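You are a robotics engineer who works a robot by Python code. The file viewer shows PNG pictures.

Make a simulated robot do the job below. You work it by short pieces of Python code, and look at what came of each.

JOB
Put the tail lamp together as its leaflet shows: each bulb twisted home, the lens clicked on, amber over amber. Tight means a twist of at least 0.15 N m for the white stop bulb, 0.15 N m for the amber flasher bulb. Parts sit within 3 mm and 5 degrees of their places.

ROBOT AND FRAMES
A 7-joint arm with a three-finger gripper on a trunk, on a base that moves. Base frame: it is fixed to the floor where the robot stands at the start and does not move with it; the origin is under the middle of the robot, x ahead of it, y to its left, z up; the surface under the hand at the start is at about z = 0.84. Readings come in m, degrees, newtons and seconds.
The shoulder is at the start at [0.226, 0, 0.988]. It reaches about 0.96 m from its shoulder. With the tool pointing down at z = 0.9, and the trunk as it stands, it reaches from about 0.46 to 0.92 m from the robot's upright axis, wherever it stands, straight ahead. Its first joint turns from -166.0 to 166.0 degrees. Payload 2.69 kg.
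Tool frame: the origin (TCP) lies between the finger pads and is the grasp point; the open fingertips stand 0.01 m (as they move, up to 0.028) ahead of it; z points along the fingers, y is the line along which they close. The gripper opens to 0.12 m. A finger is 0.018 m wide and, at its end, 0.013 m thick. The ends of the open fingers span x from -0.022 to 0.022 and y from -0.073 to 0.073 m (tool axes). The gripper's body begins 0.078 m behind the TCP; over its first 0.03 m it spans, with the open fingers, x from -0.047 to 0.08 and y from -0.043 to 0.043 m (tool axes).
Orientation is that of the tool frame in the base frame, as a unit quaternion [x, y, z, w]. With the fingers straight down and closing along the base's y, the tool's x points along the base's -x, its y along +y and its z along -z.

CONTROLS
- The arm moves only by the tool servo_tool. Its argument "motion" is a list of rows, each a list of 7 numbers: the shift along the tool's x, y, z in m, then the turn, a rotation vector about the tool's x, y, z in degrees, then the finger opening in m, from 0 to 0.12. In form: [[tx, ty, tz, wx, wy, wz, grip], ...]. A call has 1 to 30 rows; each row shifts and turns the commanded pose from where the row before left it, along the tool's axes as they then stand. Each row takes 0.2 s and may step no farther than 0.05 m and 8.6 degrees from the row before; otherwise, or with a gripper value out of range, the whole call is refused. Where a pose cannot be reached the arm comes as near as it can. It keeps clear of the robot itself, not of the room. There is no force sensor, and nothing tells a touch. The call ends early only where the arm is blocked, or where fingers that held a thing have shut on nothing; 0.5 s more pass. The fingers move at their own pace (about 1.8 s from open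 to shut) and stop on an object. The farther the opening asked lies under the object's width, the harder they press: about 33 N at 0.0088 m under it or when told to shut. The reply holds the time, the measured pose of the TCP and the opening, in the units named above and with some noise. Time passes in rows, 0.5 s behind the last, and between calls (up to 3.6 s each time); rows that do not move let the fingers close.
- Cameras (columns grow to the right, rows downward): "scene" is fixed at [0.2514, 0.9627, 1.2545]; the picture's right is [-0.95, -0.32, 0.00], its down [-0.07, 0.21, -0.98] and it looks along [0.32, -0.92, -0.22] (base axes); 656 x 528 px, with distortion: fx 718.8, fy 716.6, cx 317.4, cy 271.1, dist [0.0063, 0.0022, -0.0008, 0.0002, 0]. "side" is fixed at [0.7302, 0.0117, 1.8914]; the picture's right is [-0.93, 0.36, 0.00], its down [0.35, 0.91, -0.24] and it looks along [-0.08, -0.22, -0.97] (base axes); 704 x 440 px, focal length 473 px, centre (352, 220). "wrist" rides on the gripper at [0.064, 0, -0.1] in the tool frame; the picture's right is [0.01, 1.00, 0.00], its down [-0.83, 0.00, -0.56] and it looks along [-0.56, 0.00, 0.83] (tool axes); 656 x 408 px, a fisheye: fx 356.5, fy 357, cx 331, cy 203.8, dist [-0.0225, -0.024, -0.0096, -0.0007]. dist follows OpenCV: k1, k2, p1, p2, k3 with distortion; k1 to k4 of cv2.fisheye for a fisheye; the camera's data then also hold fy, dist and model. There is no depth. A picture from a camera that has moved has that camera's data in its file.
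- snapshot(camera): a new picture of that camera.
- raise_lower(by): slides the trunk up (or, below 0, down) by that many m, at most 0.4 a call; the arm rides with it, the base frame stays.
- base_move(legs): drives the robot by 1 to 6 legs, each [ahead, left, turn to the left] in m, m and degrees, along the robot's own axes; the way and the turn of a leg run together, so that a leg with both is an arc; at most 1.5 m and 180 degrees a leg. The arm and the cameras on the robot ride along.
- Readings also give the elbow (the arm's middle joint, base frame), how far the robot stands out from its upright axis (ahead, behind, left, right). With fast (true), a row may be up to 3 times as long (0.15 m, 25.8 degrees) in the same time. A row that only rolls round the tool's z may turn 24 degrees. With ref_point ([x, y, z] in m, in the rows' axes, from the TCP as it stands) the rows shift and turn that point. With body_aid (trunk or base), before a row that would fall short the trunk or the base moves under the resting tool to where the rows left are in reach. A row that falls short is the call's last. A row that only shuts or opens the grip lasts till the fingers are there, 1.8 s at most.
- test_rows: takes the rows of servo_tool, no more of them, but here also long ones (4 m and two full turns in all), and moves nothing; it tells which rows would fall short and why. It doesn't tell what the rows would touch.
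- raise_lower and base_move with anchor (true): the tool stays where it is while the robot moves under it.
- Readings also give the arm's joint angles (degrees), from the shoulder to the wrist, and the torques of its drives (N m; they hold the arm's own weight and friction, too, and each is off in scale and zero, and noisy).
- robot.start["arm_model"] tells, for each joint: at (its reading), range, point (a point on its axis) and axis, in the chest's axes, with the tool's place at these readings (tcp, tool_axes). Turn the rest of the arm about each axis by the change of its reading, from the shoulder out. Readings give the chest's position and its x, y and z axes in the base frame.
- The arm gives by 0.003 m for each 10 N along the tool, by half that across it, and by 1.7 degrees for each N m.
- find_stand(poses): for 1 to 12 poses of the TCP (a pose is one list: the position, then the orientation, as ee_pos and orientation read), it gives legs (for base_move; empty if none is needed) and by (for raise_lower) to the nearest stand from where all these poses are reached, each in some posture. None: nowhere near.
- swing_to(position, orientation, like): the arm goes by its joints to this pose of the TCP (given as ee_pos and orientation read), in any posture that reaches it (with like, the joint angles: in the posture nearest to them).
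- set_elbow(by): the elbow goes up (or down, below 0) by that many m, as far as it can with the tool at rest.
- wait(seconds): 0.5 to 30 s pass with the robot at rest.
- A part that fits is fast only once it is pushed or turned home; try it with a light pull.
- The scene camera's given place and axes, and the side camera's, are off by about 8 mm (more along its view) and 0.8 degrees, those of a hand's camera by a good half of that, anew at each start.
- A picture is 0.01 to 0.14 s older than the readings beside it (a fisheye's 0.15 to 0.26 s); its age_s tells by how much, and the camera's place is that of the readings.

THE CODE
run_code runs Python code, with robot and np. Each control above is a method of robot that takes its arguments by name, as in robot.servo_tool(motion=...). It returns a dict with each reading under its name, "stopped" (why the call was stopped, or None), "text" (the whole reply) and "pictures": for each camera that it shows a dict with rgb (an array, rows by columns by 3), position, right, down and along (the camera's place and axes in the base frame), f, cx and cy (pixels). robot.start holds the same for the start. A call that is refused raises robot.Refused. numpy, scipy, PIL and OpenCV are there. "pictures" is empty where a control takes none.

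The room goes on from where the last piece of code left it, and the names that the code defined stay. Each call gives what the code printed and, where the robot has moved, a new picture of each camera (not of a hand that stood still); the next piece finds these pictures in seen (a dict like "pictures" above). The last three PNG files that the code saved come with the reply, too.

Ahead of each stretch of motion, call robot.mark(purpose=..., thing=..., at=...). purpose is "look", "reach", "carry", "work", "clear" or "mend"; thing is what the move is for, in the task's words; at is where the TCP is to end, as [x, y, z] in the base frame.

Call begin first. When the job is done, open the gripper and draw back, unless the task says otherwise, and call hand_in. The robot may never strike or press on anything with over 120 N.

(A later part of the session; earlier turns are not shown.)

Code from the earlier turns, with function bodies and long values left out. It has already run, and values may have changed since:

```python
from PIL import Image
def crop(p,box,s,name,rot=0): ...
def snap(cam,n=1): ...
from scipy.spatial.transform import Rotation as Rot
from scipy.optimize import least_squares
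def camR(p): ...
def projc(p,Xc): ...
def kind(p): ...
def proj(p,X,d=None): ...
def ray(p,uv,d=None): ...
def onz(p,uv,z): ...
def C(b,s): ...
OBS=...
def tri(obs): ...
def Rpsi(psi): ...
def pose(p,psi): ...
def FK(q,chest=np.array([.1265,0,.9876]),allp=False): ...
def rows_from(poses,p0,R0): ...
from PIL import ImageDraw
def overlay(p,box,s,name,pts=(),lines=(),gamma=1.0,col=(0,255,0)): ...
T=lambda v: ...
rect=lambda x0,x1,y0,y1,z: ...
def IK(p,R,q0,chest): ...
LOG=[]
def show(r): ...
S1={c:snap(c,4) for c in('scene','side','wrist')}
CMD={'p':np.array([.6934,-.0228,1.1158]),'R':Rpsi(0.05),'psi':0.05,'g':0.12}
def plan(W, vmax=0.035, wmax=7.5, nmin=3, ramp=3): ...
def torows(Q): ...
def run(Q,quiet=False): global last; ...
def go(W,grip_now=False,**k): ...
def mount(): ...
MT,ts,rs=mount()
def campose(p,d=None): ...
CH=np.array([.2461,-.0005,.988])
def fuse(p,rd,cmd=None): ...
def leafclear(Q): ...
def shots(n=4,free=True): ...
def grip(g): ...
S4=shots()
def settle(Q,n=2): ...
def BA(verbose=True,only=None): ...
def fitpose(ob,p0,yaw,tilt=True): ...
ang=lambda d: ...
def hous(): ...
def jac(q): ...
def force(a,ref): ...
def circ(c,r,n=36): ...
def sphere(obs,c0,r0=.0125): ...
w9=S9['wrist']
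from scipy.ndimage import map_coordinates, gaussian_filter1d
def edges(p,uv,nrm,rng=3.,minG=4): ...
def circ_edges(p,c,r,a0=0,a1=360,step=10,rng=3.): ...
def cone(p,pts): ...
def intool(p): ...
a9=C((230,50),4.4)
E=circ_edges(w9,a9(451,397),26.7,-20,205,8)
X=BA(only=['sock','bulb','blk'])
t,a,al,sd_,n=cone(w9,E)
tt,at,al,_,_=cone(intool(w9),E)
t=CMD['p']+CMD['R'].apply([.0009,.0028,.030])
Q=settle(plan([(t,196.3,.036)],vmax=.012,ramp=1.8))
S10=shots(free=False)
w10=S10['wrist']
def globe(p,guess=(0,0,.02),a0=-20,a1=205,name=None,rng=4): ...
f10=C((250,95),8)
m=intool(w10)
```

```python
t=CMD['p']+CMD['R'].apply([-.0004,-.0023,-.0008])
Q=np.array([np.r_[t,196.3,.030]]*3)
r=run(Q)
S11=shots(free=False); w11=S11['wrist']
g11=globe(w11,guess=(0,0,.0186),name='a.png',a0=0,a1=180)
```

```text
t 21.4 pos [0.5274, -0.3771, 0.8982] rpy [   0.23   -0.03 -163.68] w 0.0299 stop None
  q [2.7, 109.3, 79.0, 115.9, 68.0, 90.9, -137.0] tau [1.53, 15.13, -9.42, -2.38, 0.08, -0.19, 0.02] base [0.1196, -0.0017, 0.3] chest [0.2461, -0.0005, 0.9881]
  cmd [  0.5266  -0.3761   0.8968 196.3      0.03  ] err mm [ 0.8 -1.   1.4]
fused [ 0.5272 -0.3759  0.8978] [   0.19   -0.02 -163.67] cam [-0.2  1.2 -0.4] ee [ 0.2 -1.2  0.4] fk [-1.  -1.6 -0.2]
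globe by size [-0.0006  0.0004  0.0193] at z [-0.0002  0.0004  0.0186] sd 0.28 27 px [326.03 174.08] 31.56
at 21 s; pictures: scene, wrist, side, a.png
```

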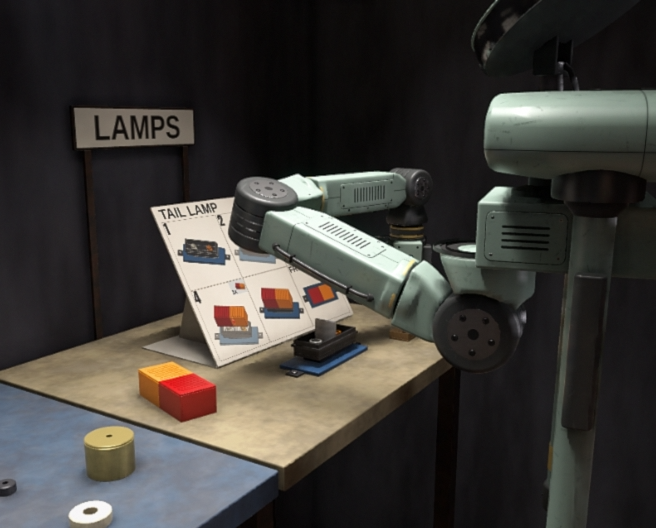

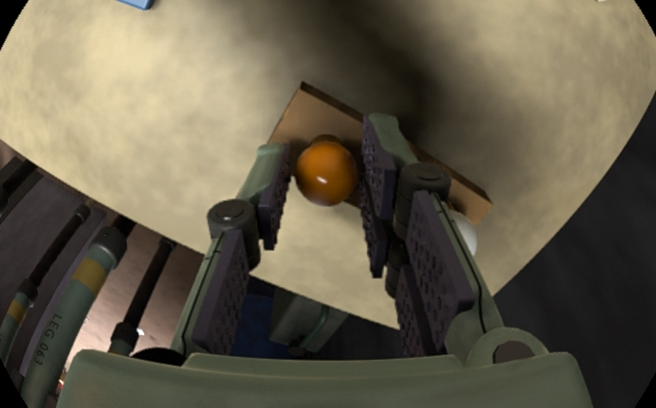

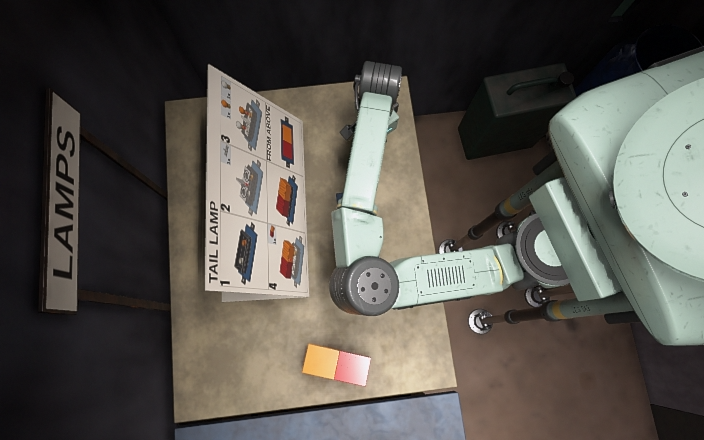

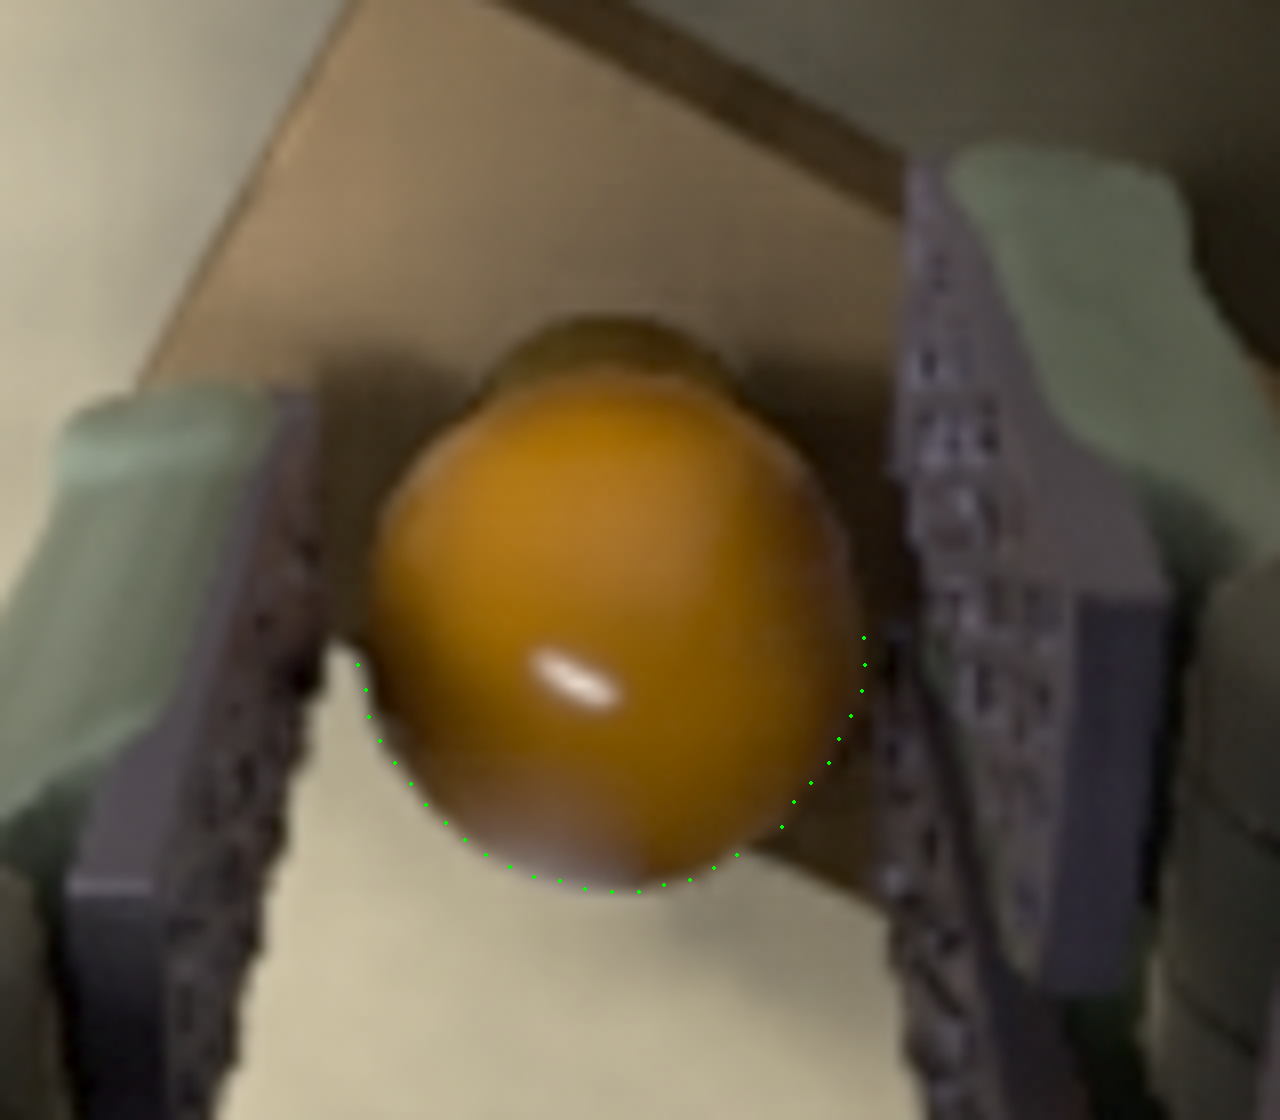

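```python
r=grip(.019)
S12=shots(free=False); w12=S12['wrist']
g12=globe(w12,guess=(0,0,.0190),name='a.png',a0=10,a1=175)
```

```text
t 22.2 pos [0.5274, -0.3771, 0.8982] rpy [   0.23   -0.03 -163.68] w 0.0242 stop None
  q [2.7, 109.3, 79.0, 115.9, 68.0, 90.9, -136.9] tau [1.18, 15.18, -9.35, -2.0, 0.14, -0.27, -0.04] base [0.1196, -0.0017, 0.3] chest [0.2461, -0.0004, 0.9881]
  cmd [  0.5266  -0.3761   0.8968 196.3      0.019 ] err mm [ 0.8 -1.   1.4]
fused [ 0.5272 -0.3758  0.8978] [   0.19   -0.02 -163.7 ] cam [-0.2  1.3 -0.4] ee [ 0.2 -1.3  0.4] fk [-1.  -1.6 -0.2]
globe by size [0.0007 0.0006 0.0171] at z [-0.0003  0.0006  0.019 ] sd 0.62 26 px [326.44 173.63] 32.13
at 22 s; pictures: scene, wrist, side, a.png
```

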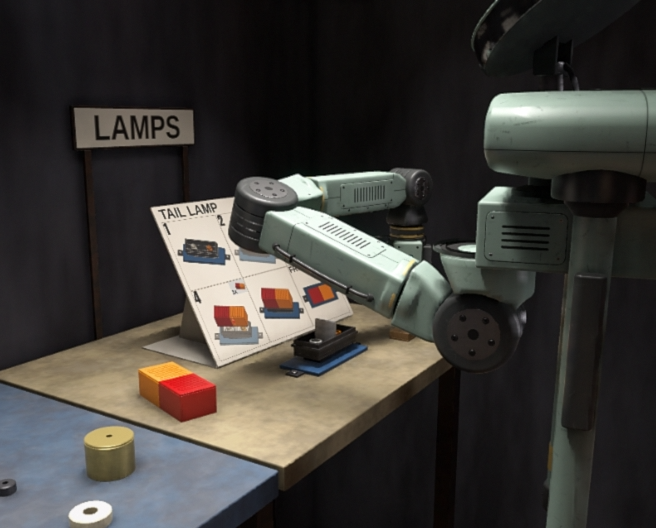

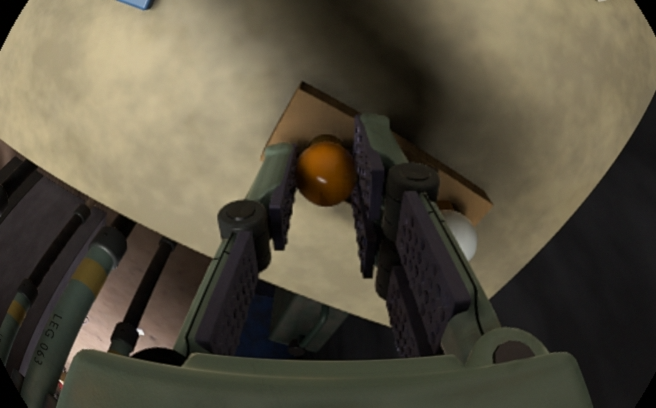

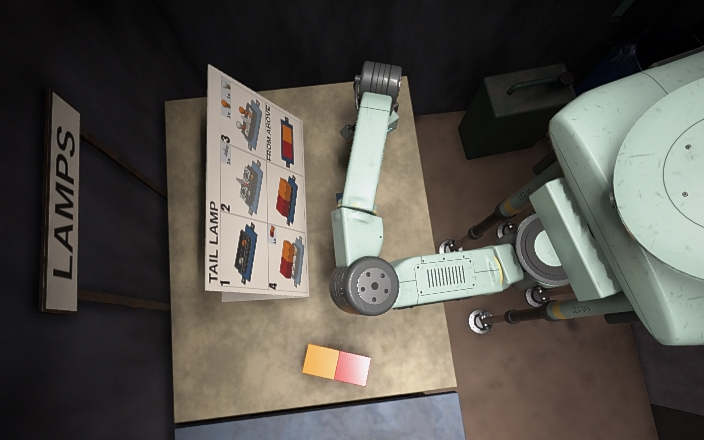

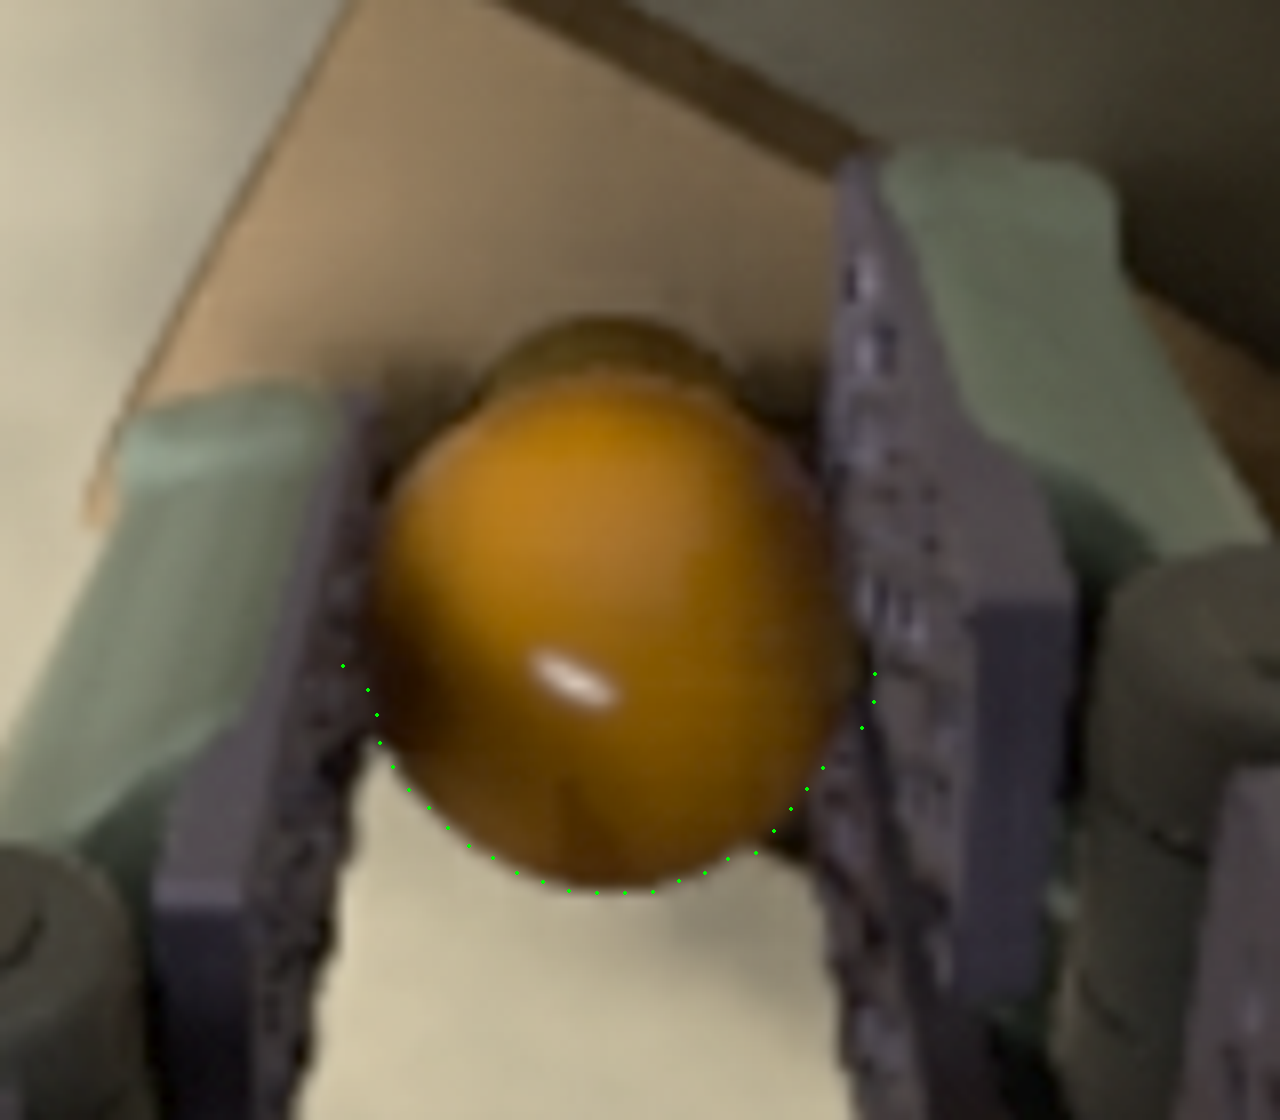

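```python
c=CMD['p'].copy(); sA=X['sockA'].copy()
robot.mark(purpose='carry',thing='amber flasher bulb',at=[sA[0],sA[1],0.921])
Q0=np.array([np.r_[c+[0,0,dz],196.3,.019] for dz in(.003,.009,.018,.03)])
sv=dict(CMD); CMD.update(p=Q0[-1,:3].copy())
Q1=plan([([.545,-.35,.955],196.3,.019),([.605,-.258,.960],196.3,.019),(np.r_[sA[:2],.947],196.3,.019)],vmax=.03,ramp=2.6); CMD.update(sv)
Q=settle(np.vstack([Q0,Q1]),3); print(Q[:,:3])
r=run(Q)
S13=shots(6,free=False); w13=S13['wrist']
def hlines(): return [[X[n] for n in('rimFP','rimFM','rimNM','rimNP','rimFP')],circ(X['sockA'],.0078),circ(X['sockW'],.0078),circ(X['sockA'],.0105)]
overlay(w13,(130,0,480,230),3.6,'a.png',[X[n] for n in X],gamma=.7)
overlay(w13,(270,85,390,185),10,'b.png',gamma=.6)
overlay(S13['scene'],(295,290,375,355),14,'c.png',gamma=.55)
```

```text
[[ 0.5266 -0.3761  0.8998]
 [ 0.5266 -0.3761  0.9058]
 [ 0.5266 -0.3761  0.9148]
 [ 0.5266 -0.3761  0.9268]
 [ 0.5293 -0.3724  0.9326]
 [ 0.5361 -0.3628  0.9461]
 [ 0.5501 -0.3425  0.956 ]
 [ 0.565  -0.3196  0.958 ]
 [ 0.5798 -0.2966  0.9592]
 [ 0.5947 -0.2736  0.9599]
 [ 0.6098 -0.2509  0.9585]
 [ 0.6189 -0.2376  0.9506]
 [ 0.6226 -0.2324  0.947 ]
 [ 0.6226 -0.2324  0.947 ]
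 [ 0.6226 -0.2324  0.947 ]
 [ 0.6226 -0.2324  0.947 ]]
t 25.5 pos [0.6211, -0.2319, 0.9504] rpy [   0.      0.   -163.67] w 0.0242 stop None
  q [-25.0, 106.0, 65.6, 121.9, 63.0, 101.0, -119.3] tau [1.17, 13.95, -8.45, -2.51, 0.1, -0.24, -0.08] base [0.1196, -0.0017, 0.3] chest [0.2461, -0.0004, 0.9879]
  cmd [  0.6226  -0.2324   0.947  196.3      0.019 ] err mm [-1.5  0.5  3.4]
fused [ 0.6201 -0.2317  0.95  ] [  -0.03   -0.05 -163.67] cam [-1.   0.2 -0.4] ee [ 1.  -0.2  0.4] fk [ 0.6 -1.6  0.5]
at 26 s; pictures: scene, wrist, side, a.png, b.png, c.png
```

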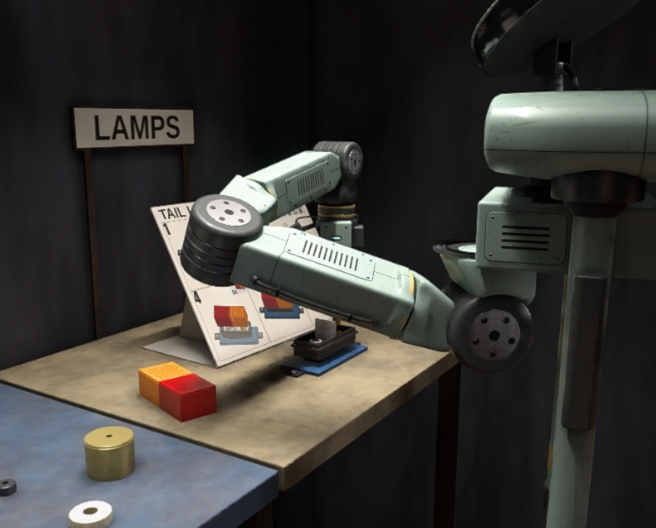

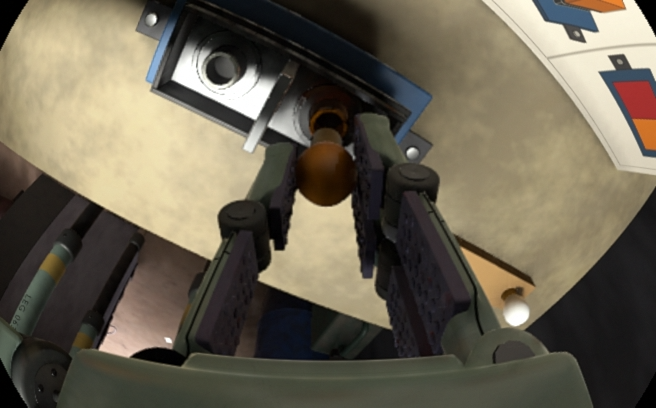

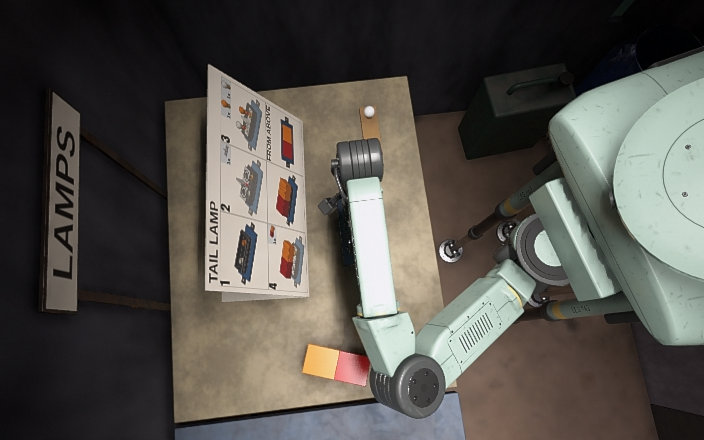

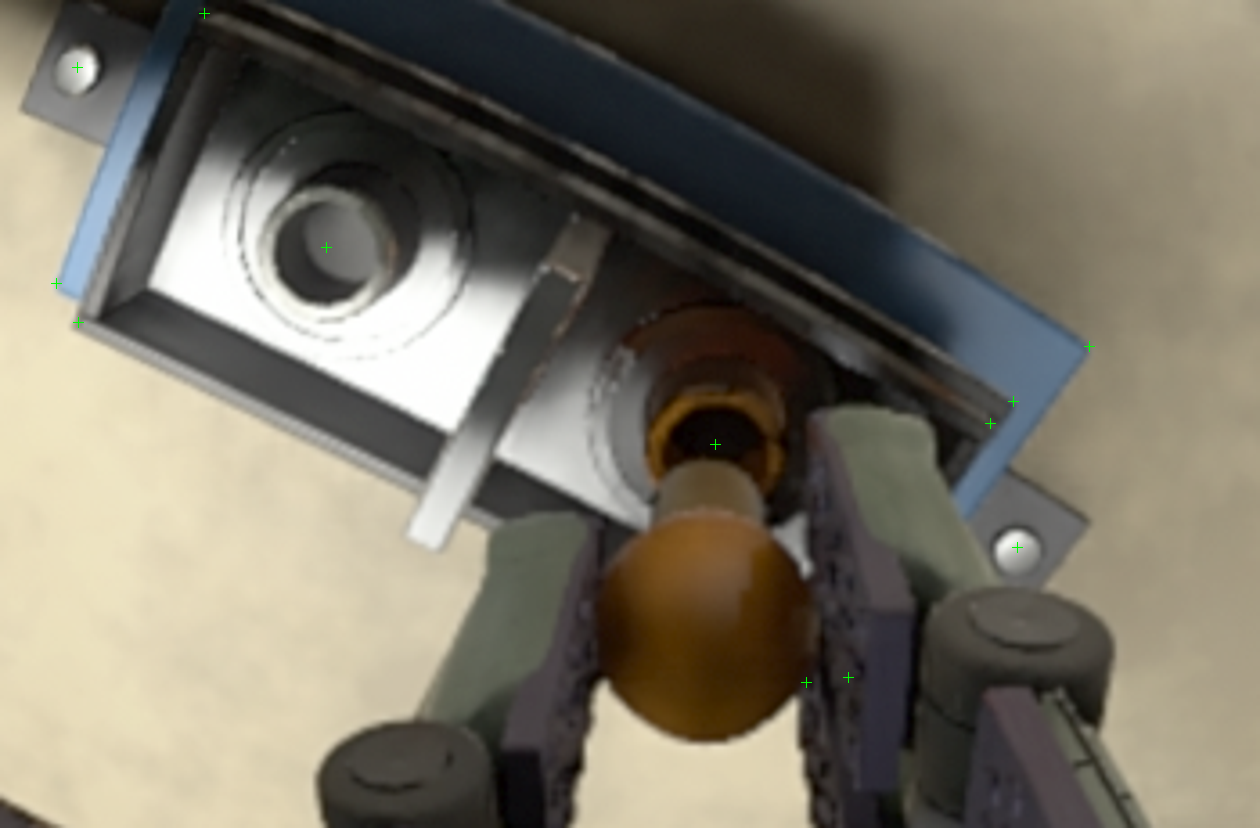

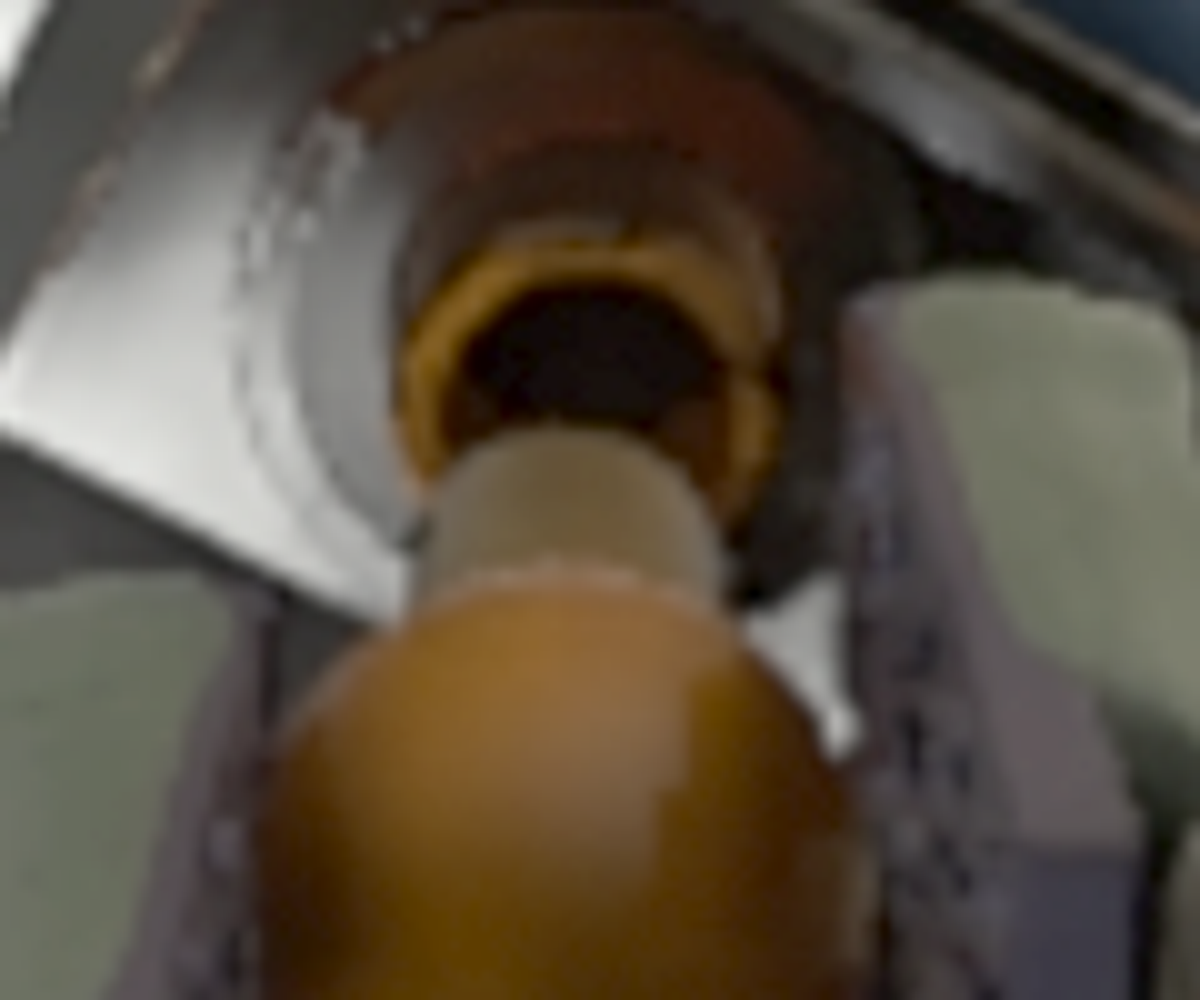

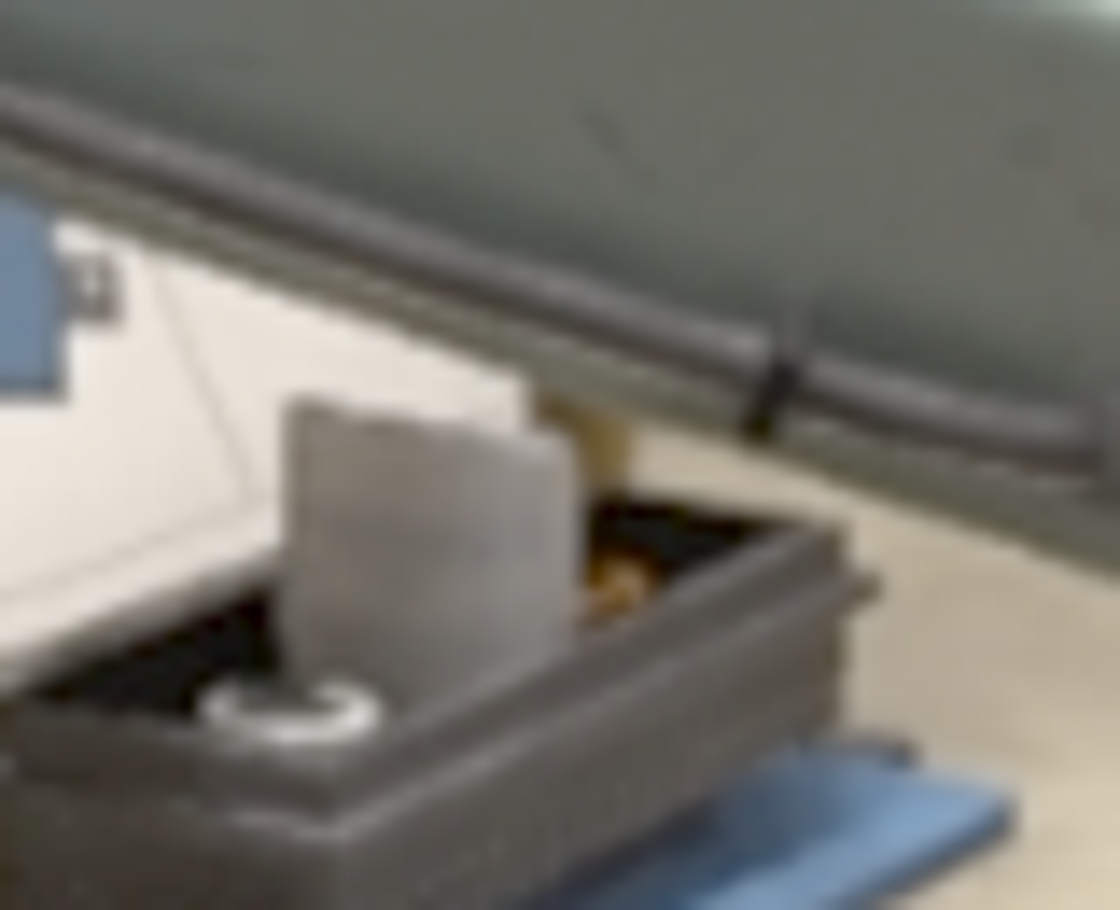

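```python
def ringfit(p,c,r,a0,a1,free_r=False,rng=2.5,minG=3,iters=2):
    # horizontal circle in p's frame; angles in that frame
    c=np.array(c,float)
    for it in range(iters):
        a=np.radians(np.arange(a0,a1+.1,6)); d=np.stack([np.cos(a),np.sin(a),0*a],1)
        uv=proj(p,c+r*d); n=proj(p,c+(r+.001)*d)-uv; n/=np.linalg.norm(n,axis=1)[:,None]
        E=edges(p,uv,n,rng if it==0 else 1.5,minG); P=np.array([onz(p,u,c[2]) for u in E])
        s=least_squares(lambda x:np.r_[np.linalg.norm(P[:,:2]-x[:2],axis=1)-x[2],(x[2]-r)*(0 if free_r else 100)]*1000,np.r_[c[:2],r],loss='soft_l1',f_scale=.15)
        c[:2]=s.x[:2]; r=s.x[2]
    print('ring',(c*1000).round(2),'r',round(r*1000,2),'sd',s.fun.std().round(2),len(E)); return c,r,E
def dots(p,box,s_,name,E,lines=(),gamma=.6):
    im=overlay(p,box,s_,name,gamma=gamma,lines=lines,col=(0,160,255)); dr=ImageDraw.Draw(im)
    for u in E: x,y=(u+.5-box[:2])*s_; dr.ellipse([x-1.5,y-1.5,x+1.5,y+1.5],fill=(0,255,0))
    im.save(name)
a13=C((130,0),3.6)
for n,uv in {'scrP':a13(76,71),'scrM':a13(1018,551),'plNP':a13(57,287),'plFM':a13(1091,349),'sockW':a13(326,251),'rimNP':a13(76,326),'flFM':a13(1015,403)}.items(): OBS[n].append((w13,uv,.5))
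w13['stale']=1.3
cs,_,E=ringfit(w13,X['sockA'],.0078,-75,105); OBS['sockA'].append((w13,proj(w13,cs)[0],.3))
X=BA(only=['sock'])
def w2t(p,P):
    t,R=campose(p); tm,Rm=campose(MT); return (np.array(P)-t)@R@Rm.T+tm
m=intool(w13); st=w2t(w13,X['sockA']); print('socket in tool',st)
c1,_,E1=ringfit(m,st,.0078,-95,95,True); c1,_,E1=ringfit(m,st,.0078,-95,95)
for z in(.055,.057,.059): c2,_,E2=ringfit(m,[0,.0003,z],.0073,-80,80,True)
dots(m,(290,95,370,165),14,'a.png',E1+E2)
TW=lambda p,v:p['tp']+p['tR'].apply(v)
overlay(S13['scene'],(315,305,360,345),24,'b.png',lines=[circ(TW(w13,[0,.0003,.057]),.0074),circ(X['sockA'],.0105)],gamma=.55)
```

```text
ring [ 621.14 -232.72  879.81] r 7.8 sd 0.11 31
cost 88.10756978677176 310 zt 0.027930781390608124
scene [ 1.5 -2.2 12.8] [ 0.78  0.19 -0.12] sd [2.6 2.6 2.1] [0.11 0.12 0.11]
side [ 1.2  3.  -4.4] [-0.13  0.3  -0.4 ] sd [4.4 4.2 1.8] [0.22 0.24 0.12]
wrist [ 1.1  0.3 -7.8] [0.36 0.39 0.05] sd [0.4 0.6 1.1] [0.11 0.1  0.09]
 dn [ 0.2  0.4 -0.2] [-0.03  0.01  0.03]
 dn [-0.4 -0.1 -1.5] [-0.07 -0.01  0.07]
 dn [ 0.4  0.2 -0.1] [ 0.01  0.01 -0.06]
 dn [-0.2 -0.7  0.3] [0.01 0.03 0.02]
 dn [ 0.  -0.6  0.3] [ 0.03 -0.01  0.01]
 dn [-0.   0.3  0.2] [0.   0.01 0.01]
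 dn [-0.1 -0.2 -0.1] [ 0.02 -0.01  0.  ]
 dn [ 1.4 -0.7 -0.7] [ 0.22 -0.04  0.01]
 dn [ 0.1 -0.1 -0.1] [ 0.01 -0.   -0.02]
 dn [-0.3  1.7 -2.4] [ 0.07 -0.06  0.18]
tool res [[0.3, -0.1], [0.5, 2.0], [-0.7, -0.8], [-1.3, 0.2], [-0.7, -0.8], [-1.0, 1.1]]
sockW [ 0.6376 -0.1704  0.8802] [0.4 0.3 1.3] [0.2, 0.0, 0.1, 0.1, 1.9, 0.3, 0.2]
sockA [ 0.6223 -0.2324  0.88  ] [0.4 0.4 1.3] [0.3, 0.0, 0.3, 0.3, 1.5, 0.4, 0.4, 0.9]
socket in tool [0.0016 0.0014 0.0694]
ring [ 1.13  1.32 69.38] r 7.71 sd 0.11 32
ring [ 1.    1.31 69.38] r 7.8 sd 0.12 32
ring [-2.28  0.04 55.  ] r 7.9 sd 0.11 27
ring [ 1.05 -0.52 57.  ] r 6.6 sd 0.13 4
ring [-298.58  160.16   59.  ] r 303.78 sd 1.51 4
at 26 s; pictures: a.png, b.png
```

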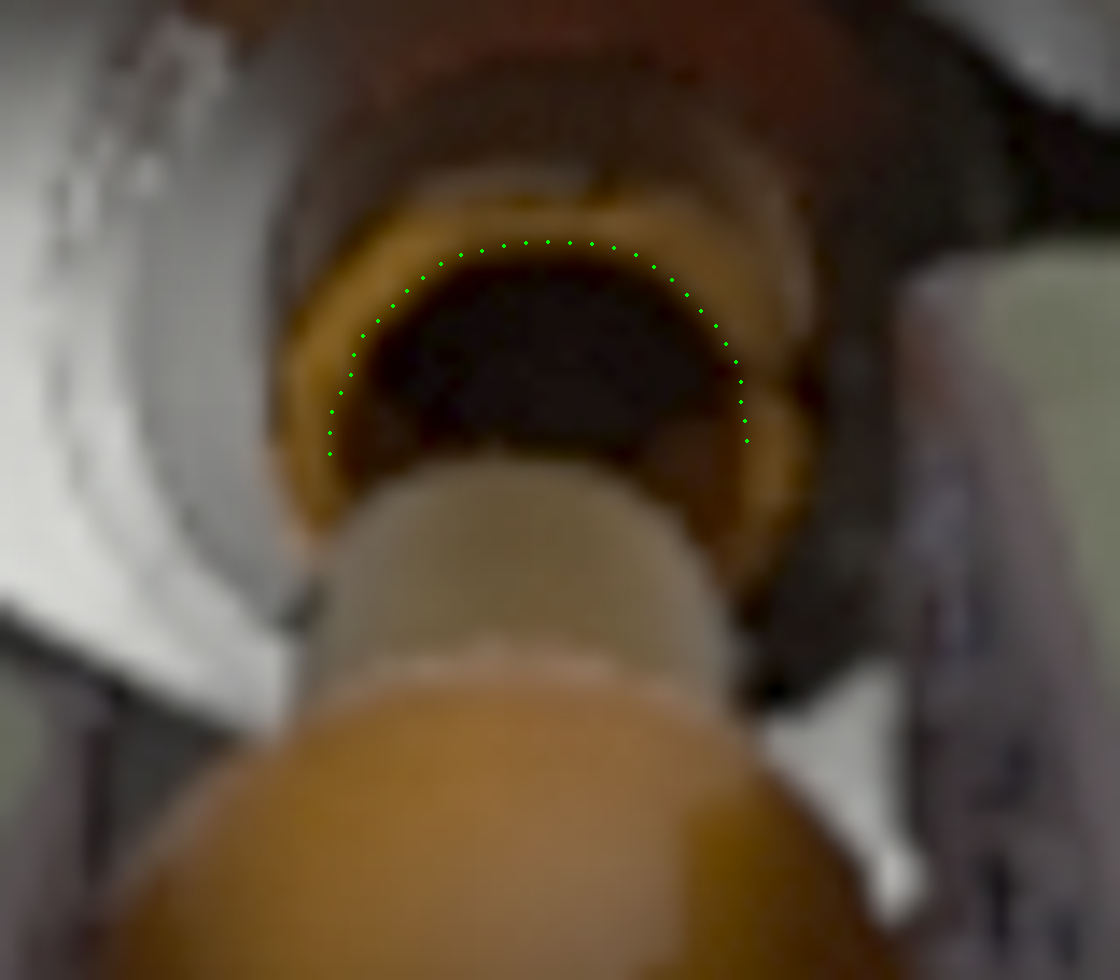

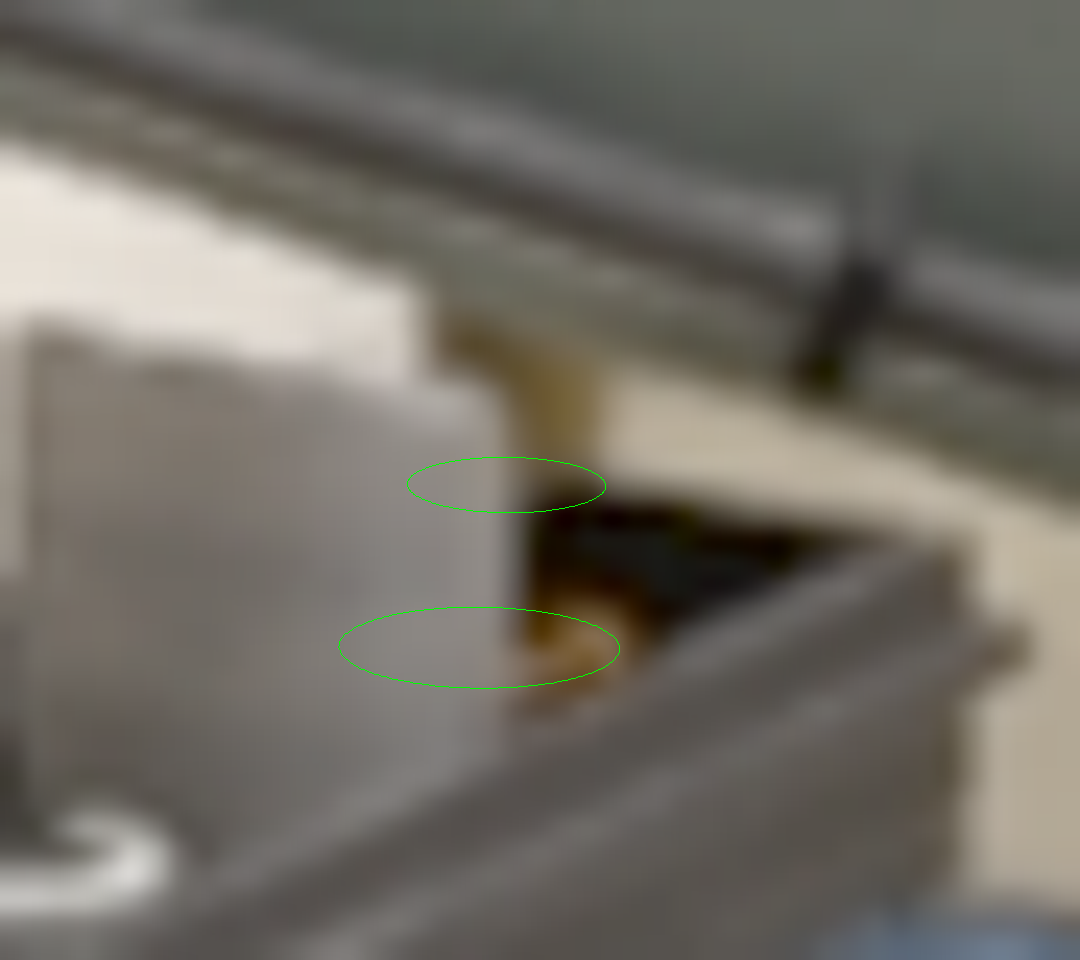

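```python
for p in(w11,w12):
    mm=intool(p); print('block corner',onz(mm,np.array([300.5,87.5]),.044)); c2,_,E2=ringfit(mm,[0,.0003,.044],.0074,-55,55,False,minG=1.5)
for z,x0 in((.049,.0005),(.051,-.0003),(.053,-.001)):
    c2,_,E2=ringfit(m,[x0,.0001,z],.0074,-80,80,True); c2,_,E2=ringfit(m,[x0,.0001,z],.0074,-80,80)
print(onz(m,np.array([290+293/14-.5,95+690/14-.5]),.045),onz(m,np.array([290+733/14-.5,95+690/14-.5]),.045))
dots(m,(290,95,370,165),14,'a.png',E1+E2,[circ([0,.0002,.051],.0074),circ([0,.0002,.036],.0074)])
overlay(S1['side'],(218,75,238,125),20,'b.png'); Image.open('b.png').rotate(-90,expand=True).save('b.png')
overlay(S4['scene'],(275,195,330,260),16,'c.png')
```

```text
block corner [ 0.0286 -0.0107  0.044 ]
ring [-0.46  0.14 44.  ] r 7.4 sd 0.19 19
block corner [ 0.0286 -0.0107  0.044 ]
ring [-0.49  0.07 44.  ] r 7.4 sd 0.19 19
ring [ 0.31  0.06 49.  ] r 7.66 sd 0.11 27
ring [ 0.61  0.11 49.  ] r 7.4 sd 0.15 26
ring [-0.56  0.05 51.  ] r 7.74 sd 0.12 27
ring [-0.16  0.12 51.  ] r 7.4 sd 0.12 25
ring [-1.41  0.04 53.  ] r 7.83 sd 0.12 27
ring [-0.92  0.11 53.  ] r 7.4 sd 0.18 26
[ 0.0013 -0.0069  0.045 ] [0.0014 0.0076 0.045 ]
at 26 s; pictures: a.png, b.png, c.png
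```

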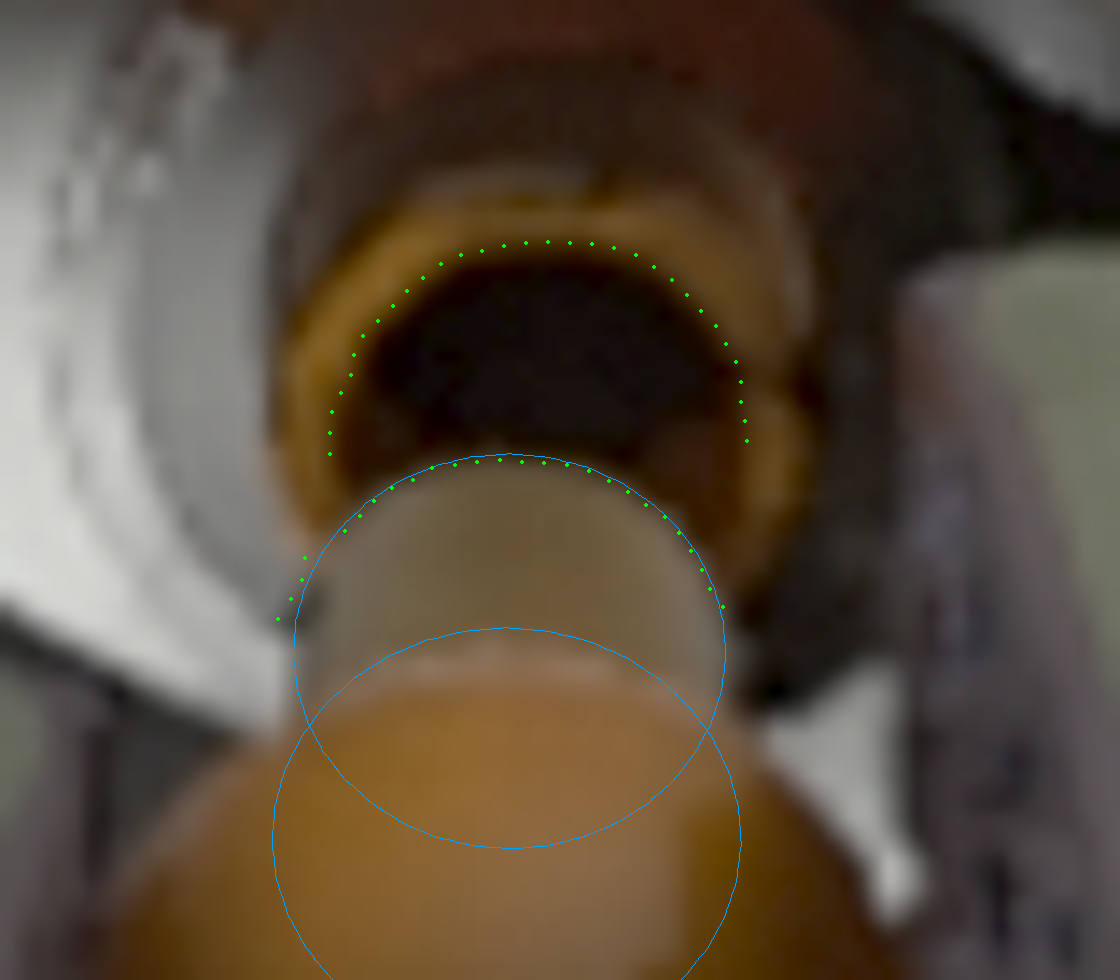

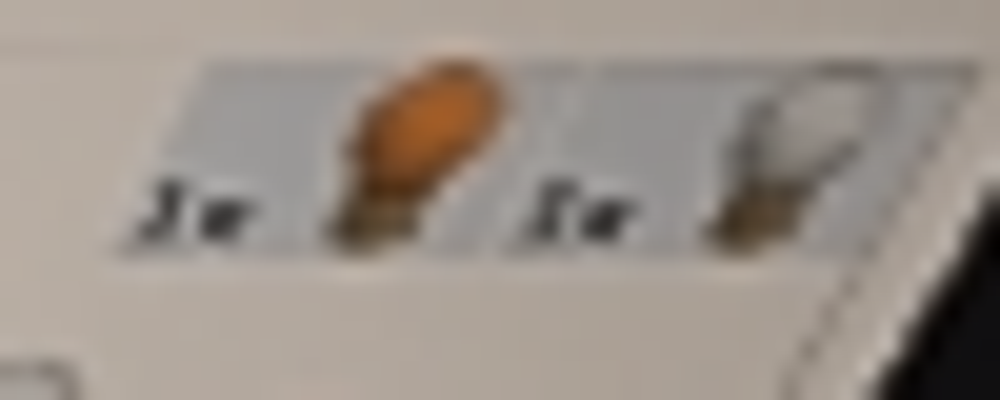

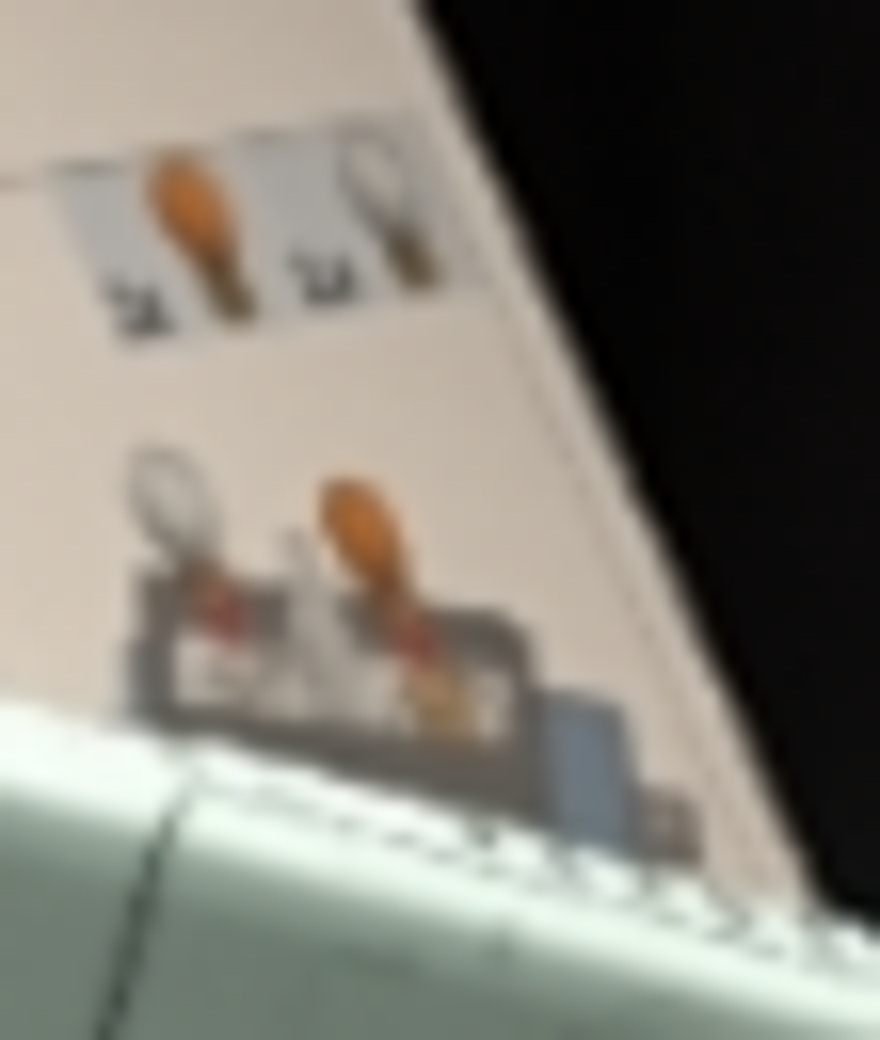

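```python
c=CMD['p'].copy()
Q=np.array([np.r_[c+[0,0,dz],196.3,.019] for dz in(-.002,-.005,-.0075,-.009,-.009,-.009)])
r=run(Q)
S14=shots(6,free=False); w14=S14['wrist']; m=intool(w14)
st=w2t(w14,X['sockA']); print('socket in tool',st)
c1,_,E1=ringfit(m,st,.0078,-60,60)
dots(m,(290,95,370,165),14,'a.png',E1,[circ([-.0004,.00015,st[2]],.0078),circ([-.0004,.00015,st[2]],.0103)])
```

```text
t 27.0 pos [0.624, -0.2316, 0.9387] rpy [  -0.02   -0.11 -163.67] w 0.0242 stop None
  q [-25.4, 105.2, 66.9, 122.7, 64.3, 100.2, -119.1] tau [1.25, 14.47, -8.99, -2.56, 0.04, -0.14, 0.0] base [0.1196, -0.0017, 0.3] chest [0.2461, -0.0005, 0.9879]
  cmd [  0.6226  -0.2324   0.938  196.3      0.019 ] err mm [1.4 0.8 0.7]
fused [ 0.6239 -0.2309  0.9385] [  -0.09   -0.05 -163.63] cam [-0.1  0.7 -0.2] ee [ 0.1 -0.7  0.2] fk [-0.4 -1.2  0.6]
socket in tool [-0.0019  0.0011  0.0585]
ring [-1.98  1.97 58.49] r 7.8 sd 0.23 18
at 27 s; pictures: scene, wrist, side, a.png
```

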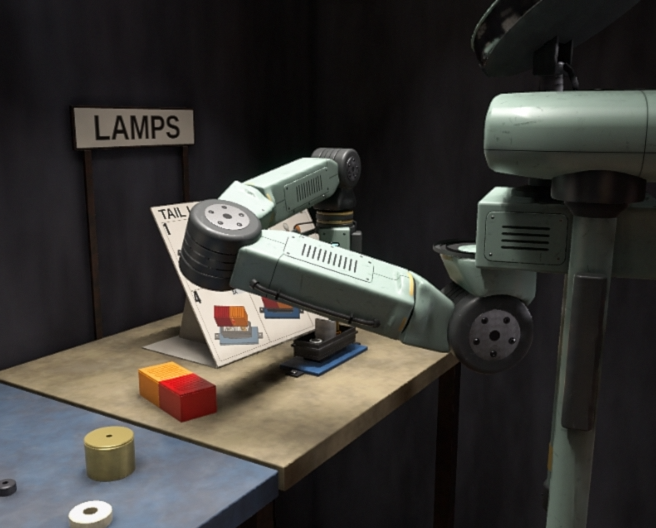

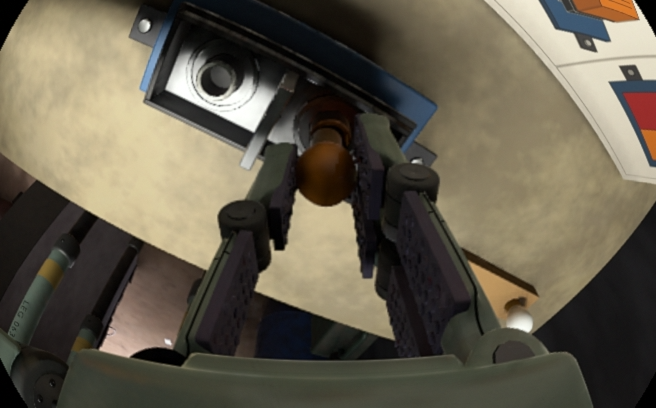

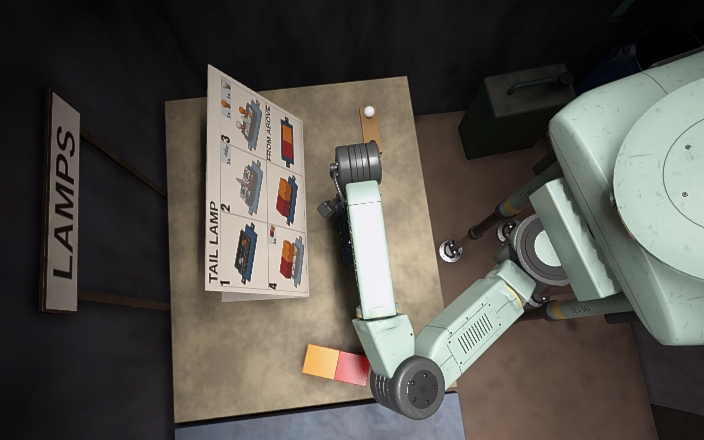

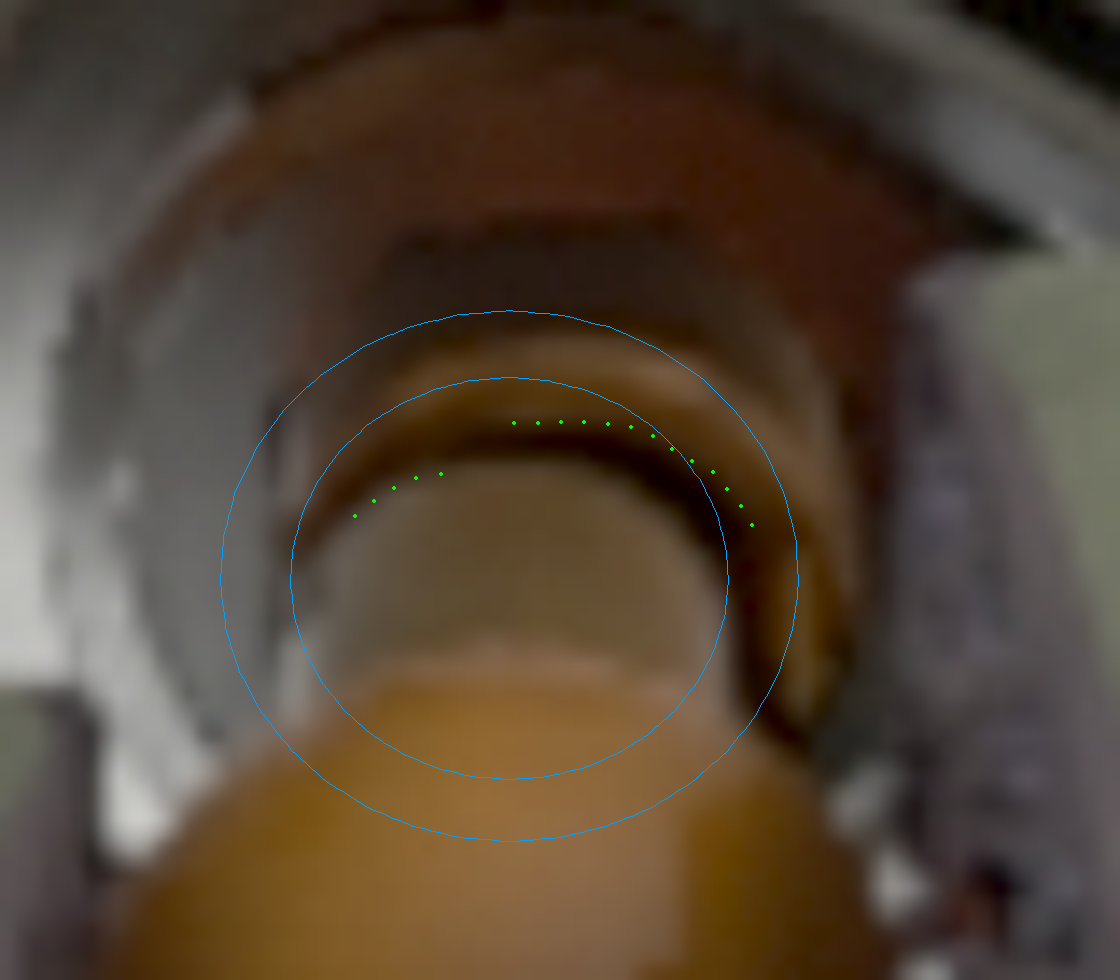

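```python
def wait(s):
    r=robot.wait(seconds=s); show(r); LOG[-1]['cmd']=np.r_[CMD['p'],CMD['psi'],CMD['g']]; return r
def dev():
    p,R=FK(LOG[-1]['joint angles'],CH); print('fk-cmd',((p-CMD['p'])*1000).round(1),(Rot.from_matrix(R)*CMD['R'].inv()).as_rotvec(degrees=True).round(2))
def ringfit2(p,c,r,a0,a1,sign,rng=2.5):
    # signed edge: brightness rises (sign=+1) going outward
    c=np.array(c,float); im=p['rgb'].astype(float).mean(2); s=np.arange(-rng-1.5,rng+1.51,.1)
    for it in range(2):
        a=np.radians(np.arange(a0,a1+.1,6)); d=np.stack([np.cos(a),np.sin(a),0*a],1)
        uv=proj(p,c+r*d); n=proj(p,c+(r+.001)*d)-uv; n/=np.linalg.norm(n,axis=1)[:,None]; E=[]
        for u,nn in zip(uv,n):
            pts=u+s[:,None]*nn; g=sign*gaussian_filter1d(map_coordinates(im,[pts[:,1],pts[:,0]],order=1),6,order=1)*10; g[np.abs(s)>rng]=0; i=g.argmax()
            if g[i]>1.5 and abs(s[i])<rng-.15: E.append(pts[i])
        P=np.array([onz(p,u,c[2]) for u in E])
        o=least_squares(lambda x:(np.linalg.norm(P[:,:2]-x,axis=1)-r)*1000,c[:2],loss='soft_l1',f_scale=.15); c[:2]=o.x
    print('ring',(c*1000).round(2),'sd',o.fun.std().round(2),len(E)); return c,E
def sockcheck(name,axis=(-.0004,.00015),a=70):
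    S=shots(6,free=False); w=S['wrist']; m=intool(w); dev()
    st=w2t(w,X[name]); print('socket in tool (readings)',(st*1000).round(1))
    try: c1,E1=ringfit2(m,st,.0078,-a,a,1)
    except Exception as e: print(e); c1,E1=st,[]
    dots(m,(290,95,370,165),14,'a.png',E1,[circ([*axis,st[2]],.0078),circ([*axis,st[2]],.0103)])
    return S,c1
r=wait(.8); S15,c1=sockcheck('sockA')
```

```text
t 27.8 pos [0.6239, -0.2316, 0.9387] rpy [  -0.11    0.02 -163.67] w 0.0242 stop None
  q [-25.4, 105.3, 66.9, 122.7, 64.3, 100.2, -119.1] tau [1.08, 14.47, -9.15, -2.47, 0.1, -0.27, -0.06] base [0.1196, -0.0017, 0.3] chest [0.2461, -0.0004, 0.9878]
fused [ 0.6239 -0.2308  0.9385] [  -0.13    0.03 -163.63] cam [ 0.   0.8 -0.2] ee [-0.  -0.8  0.2] fk [-0.4 -1.2  0.9]
fk-cmd [1.  0.3 1.4] [0.08 0.01 0.04]
socket in tool (readings) [-2.   1.2 58.5]
ring [-1.87  1.76 58.49] sd 0.36 12
at 28 s; pictures: scene, wrist, side, a.png
```

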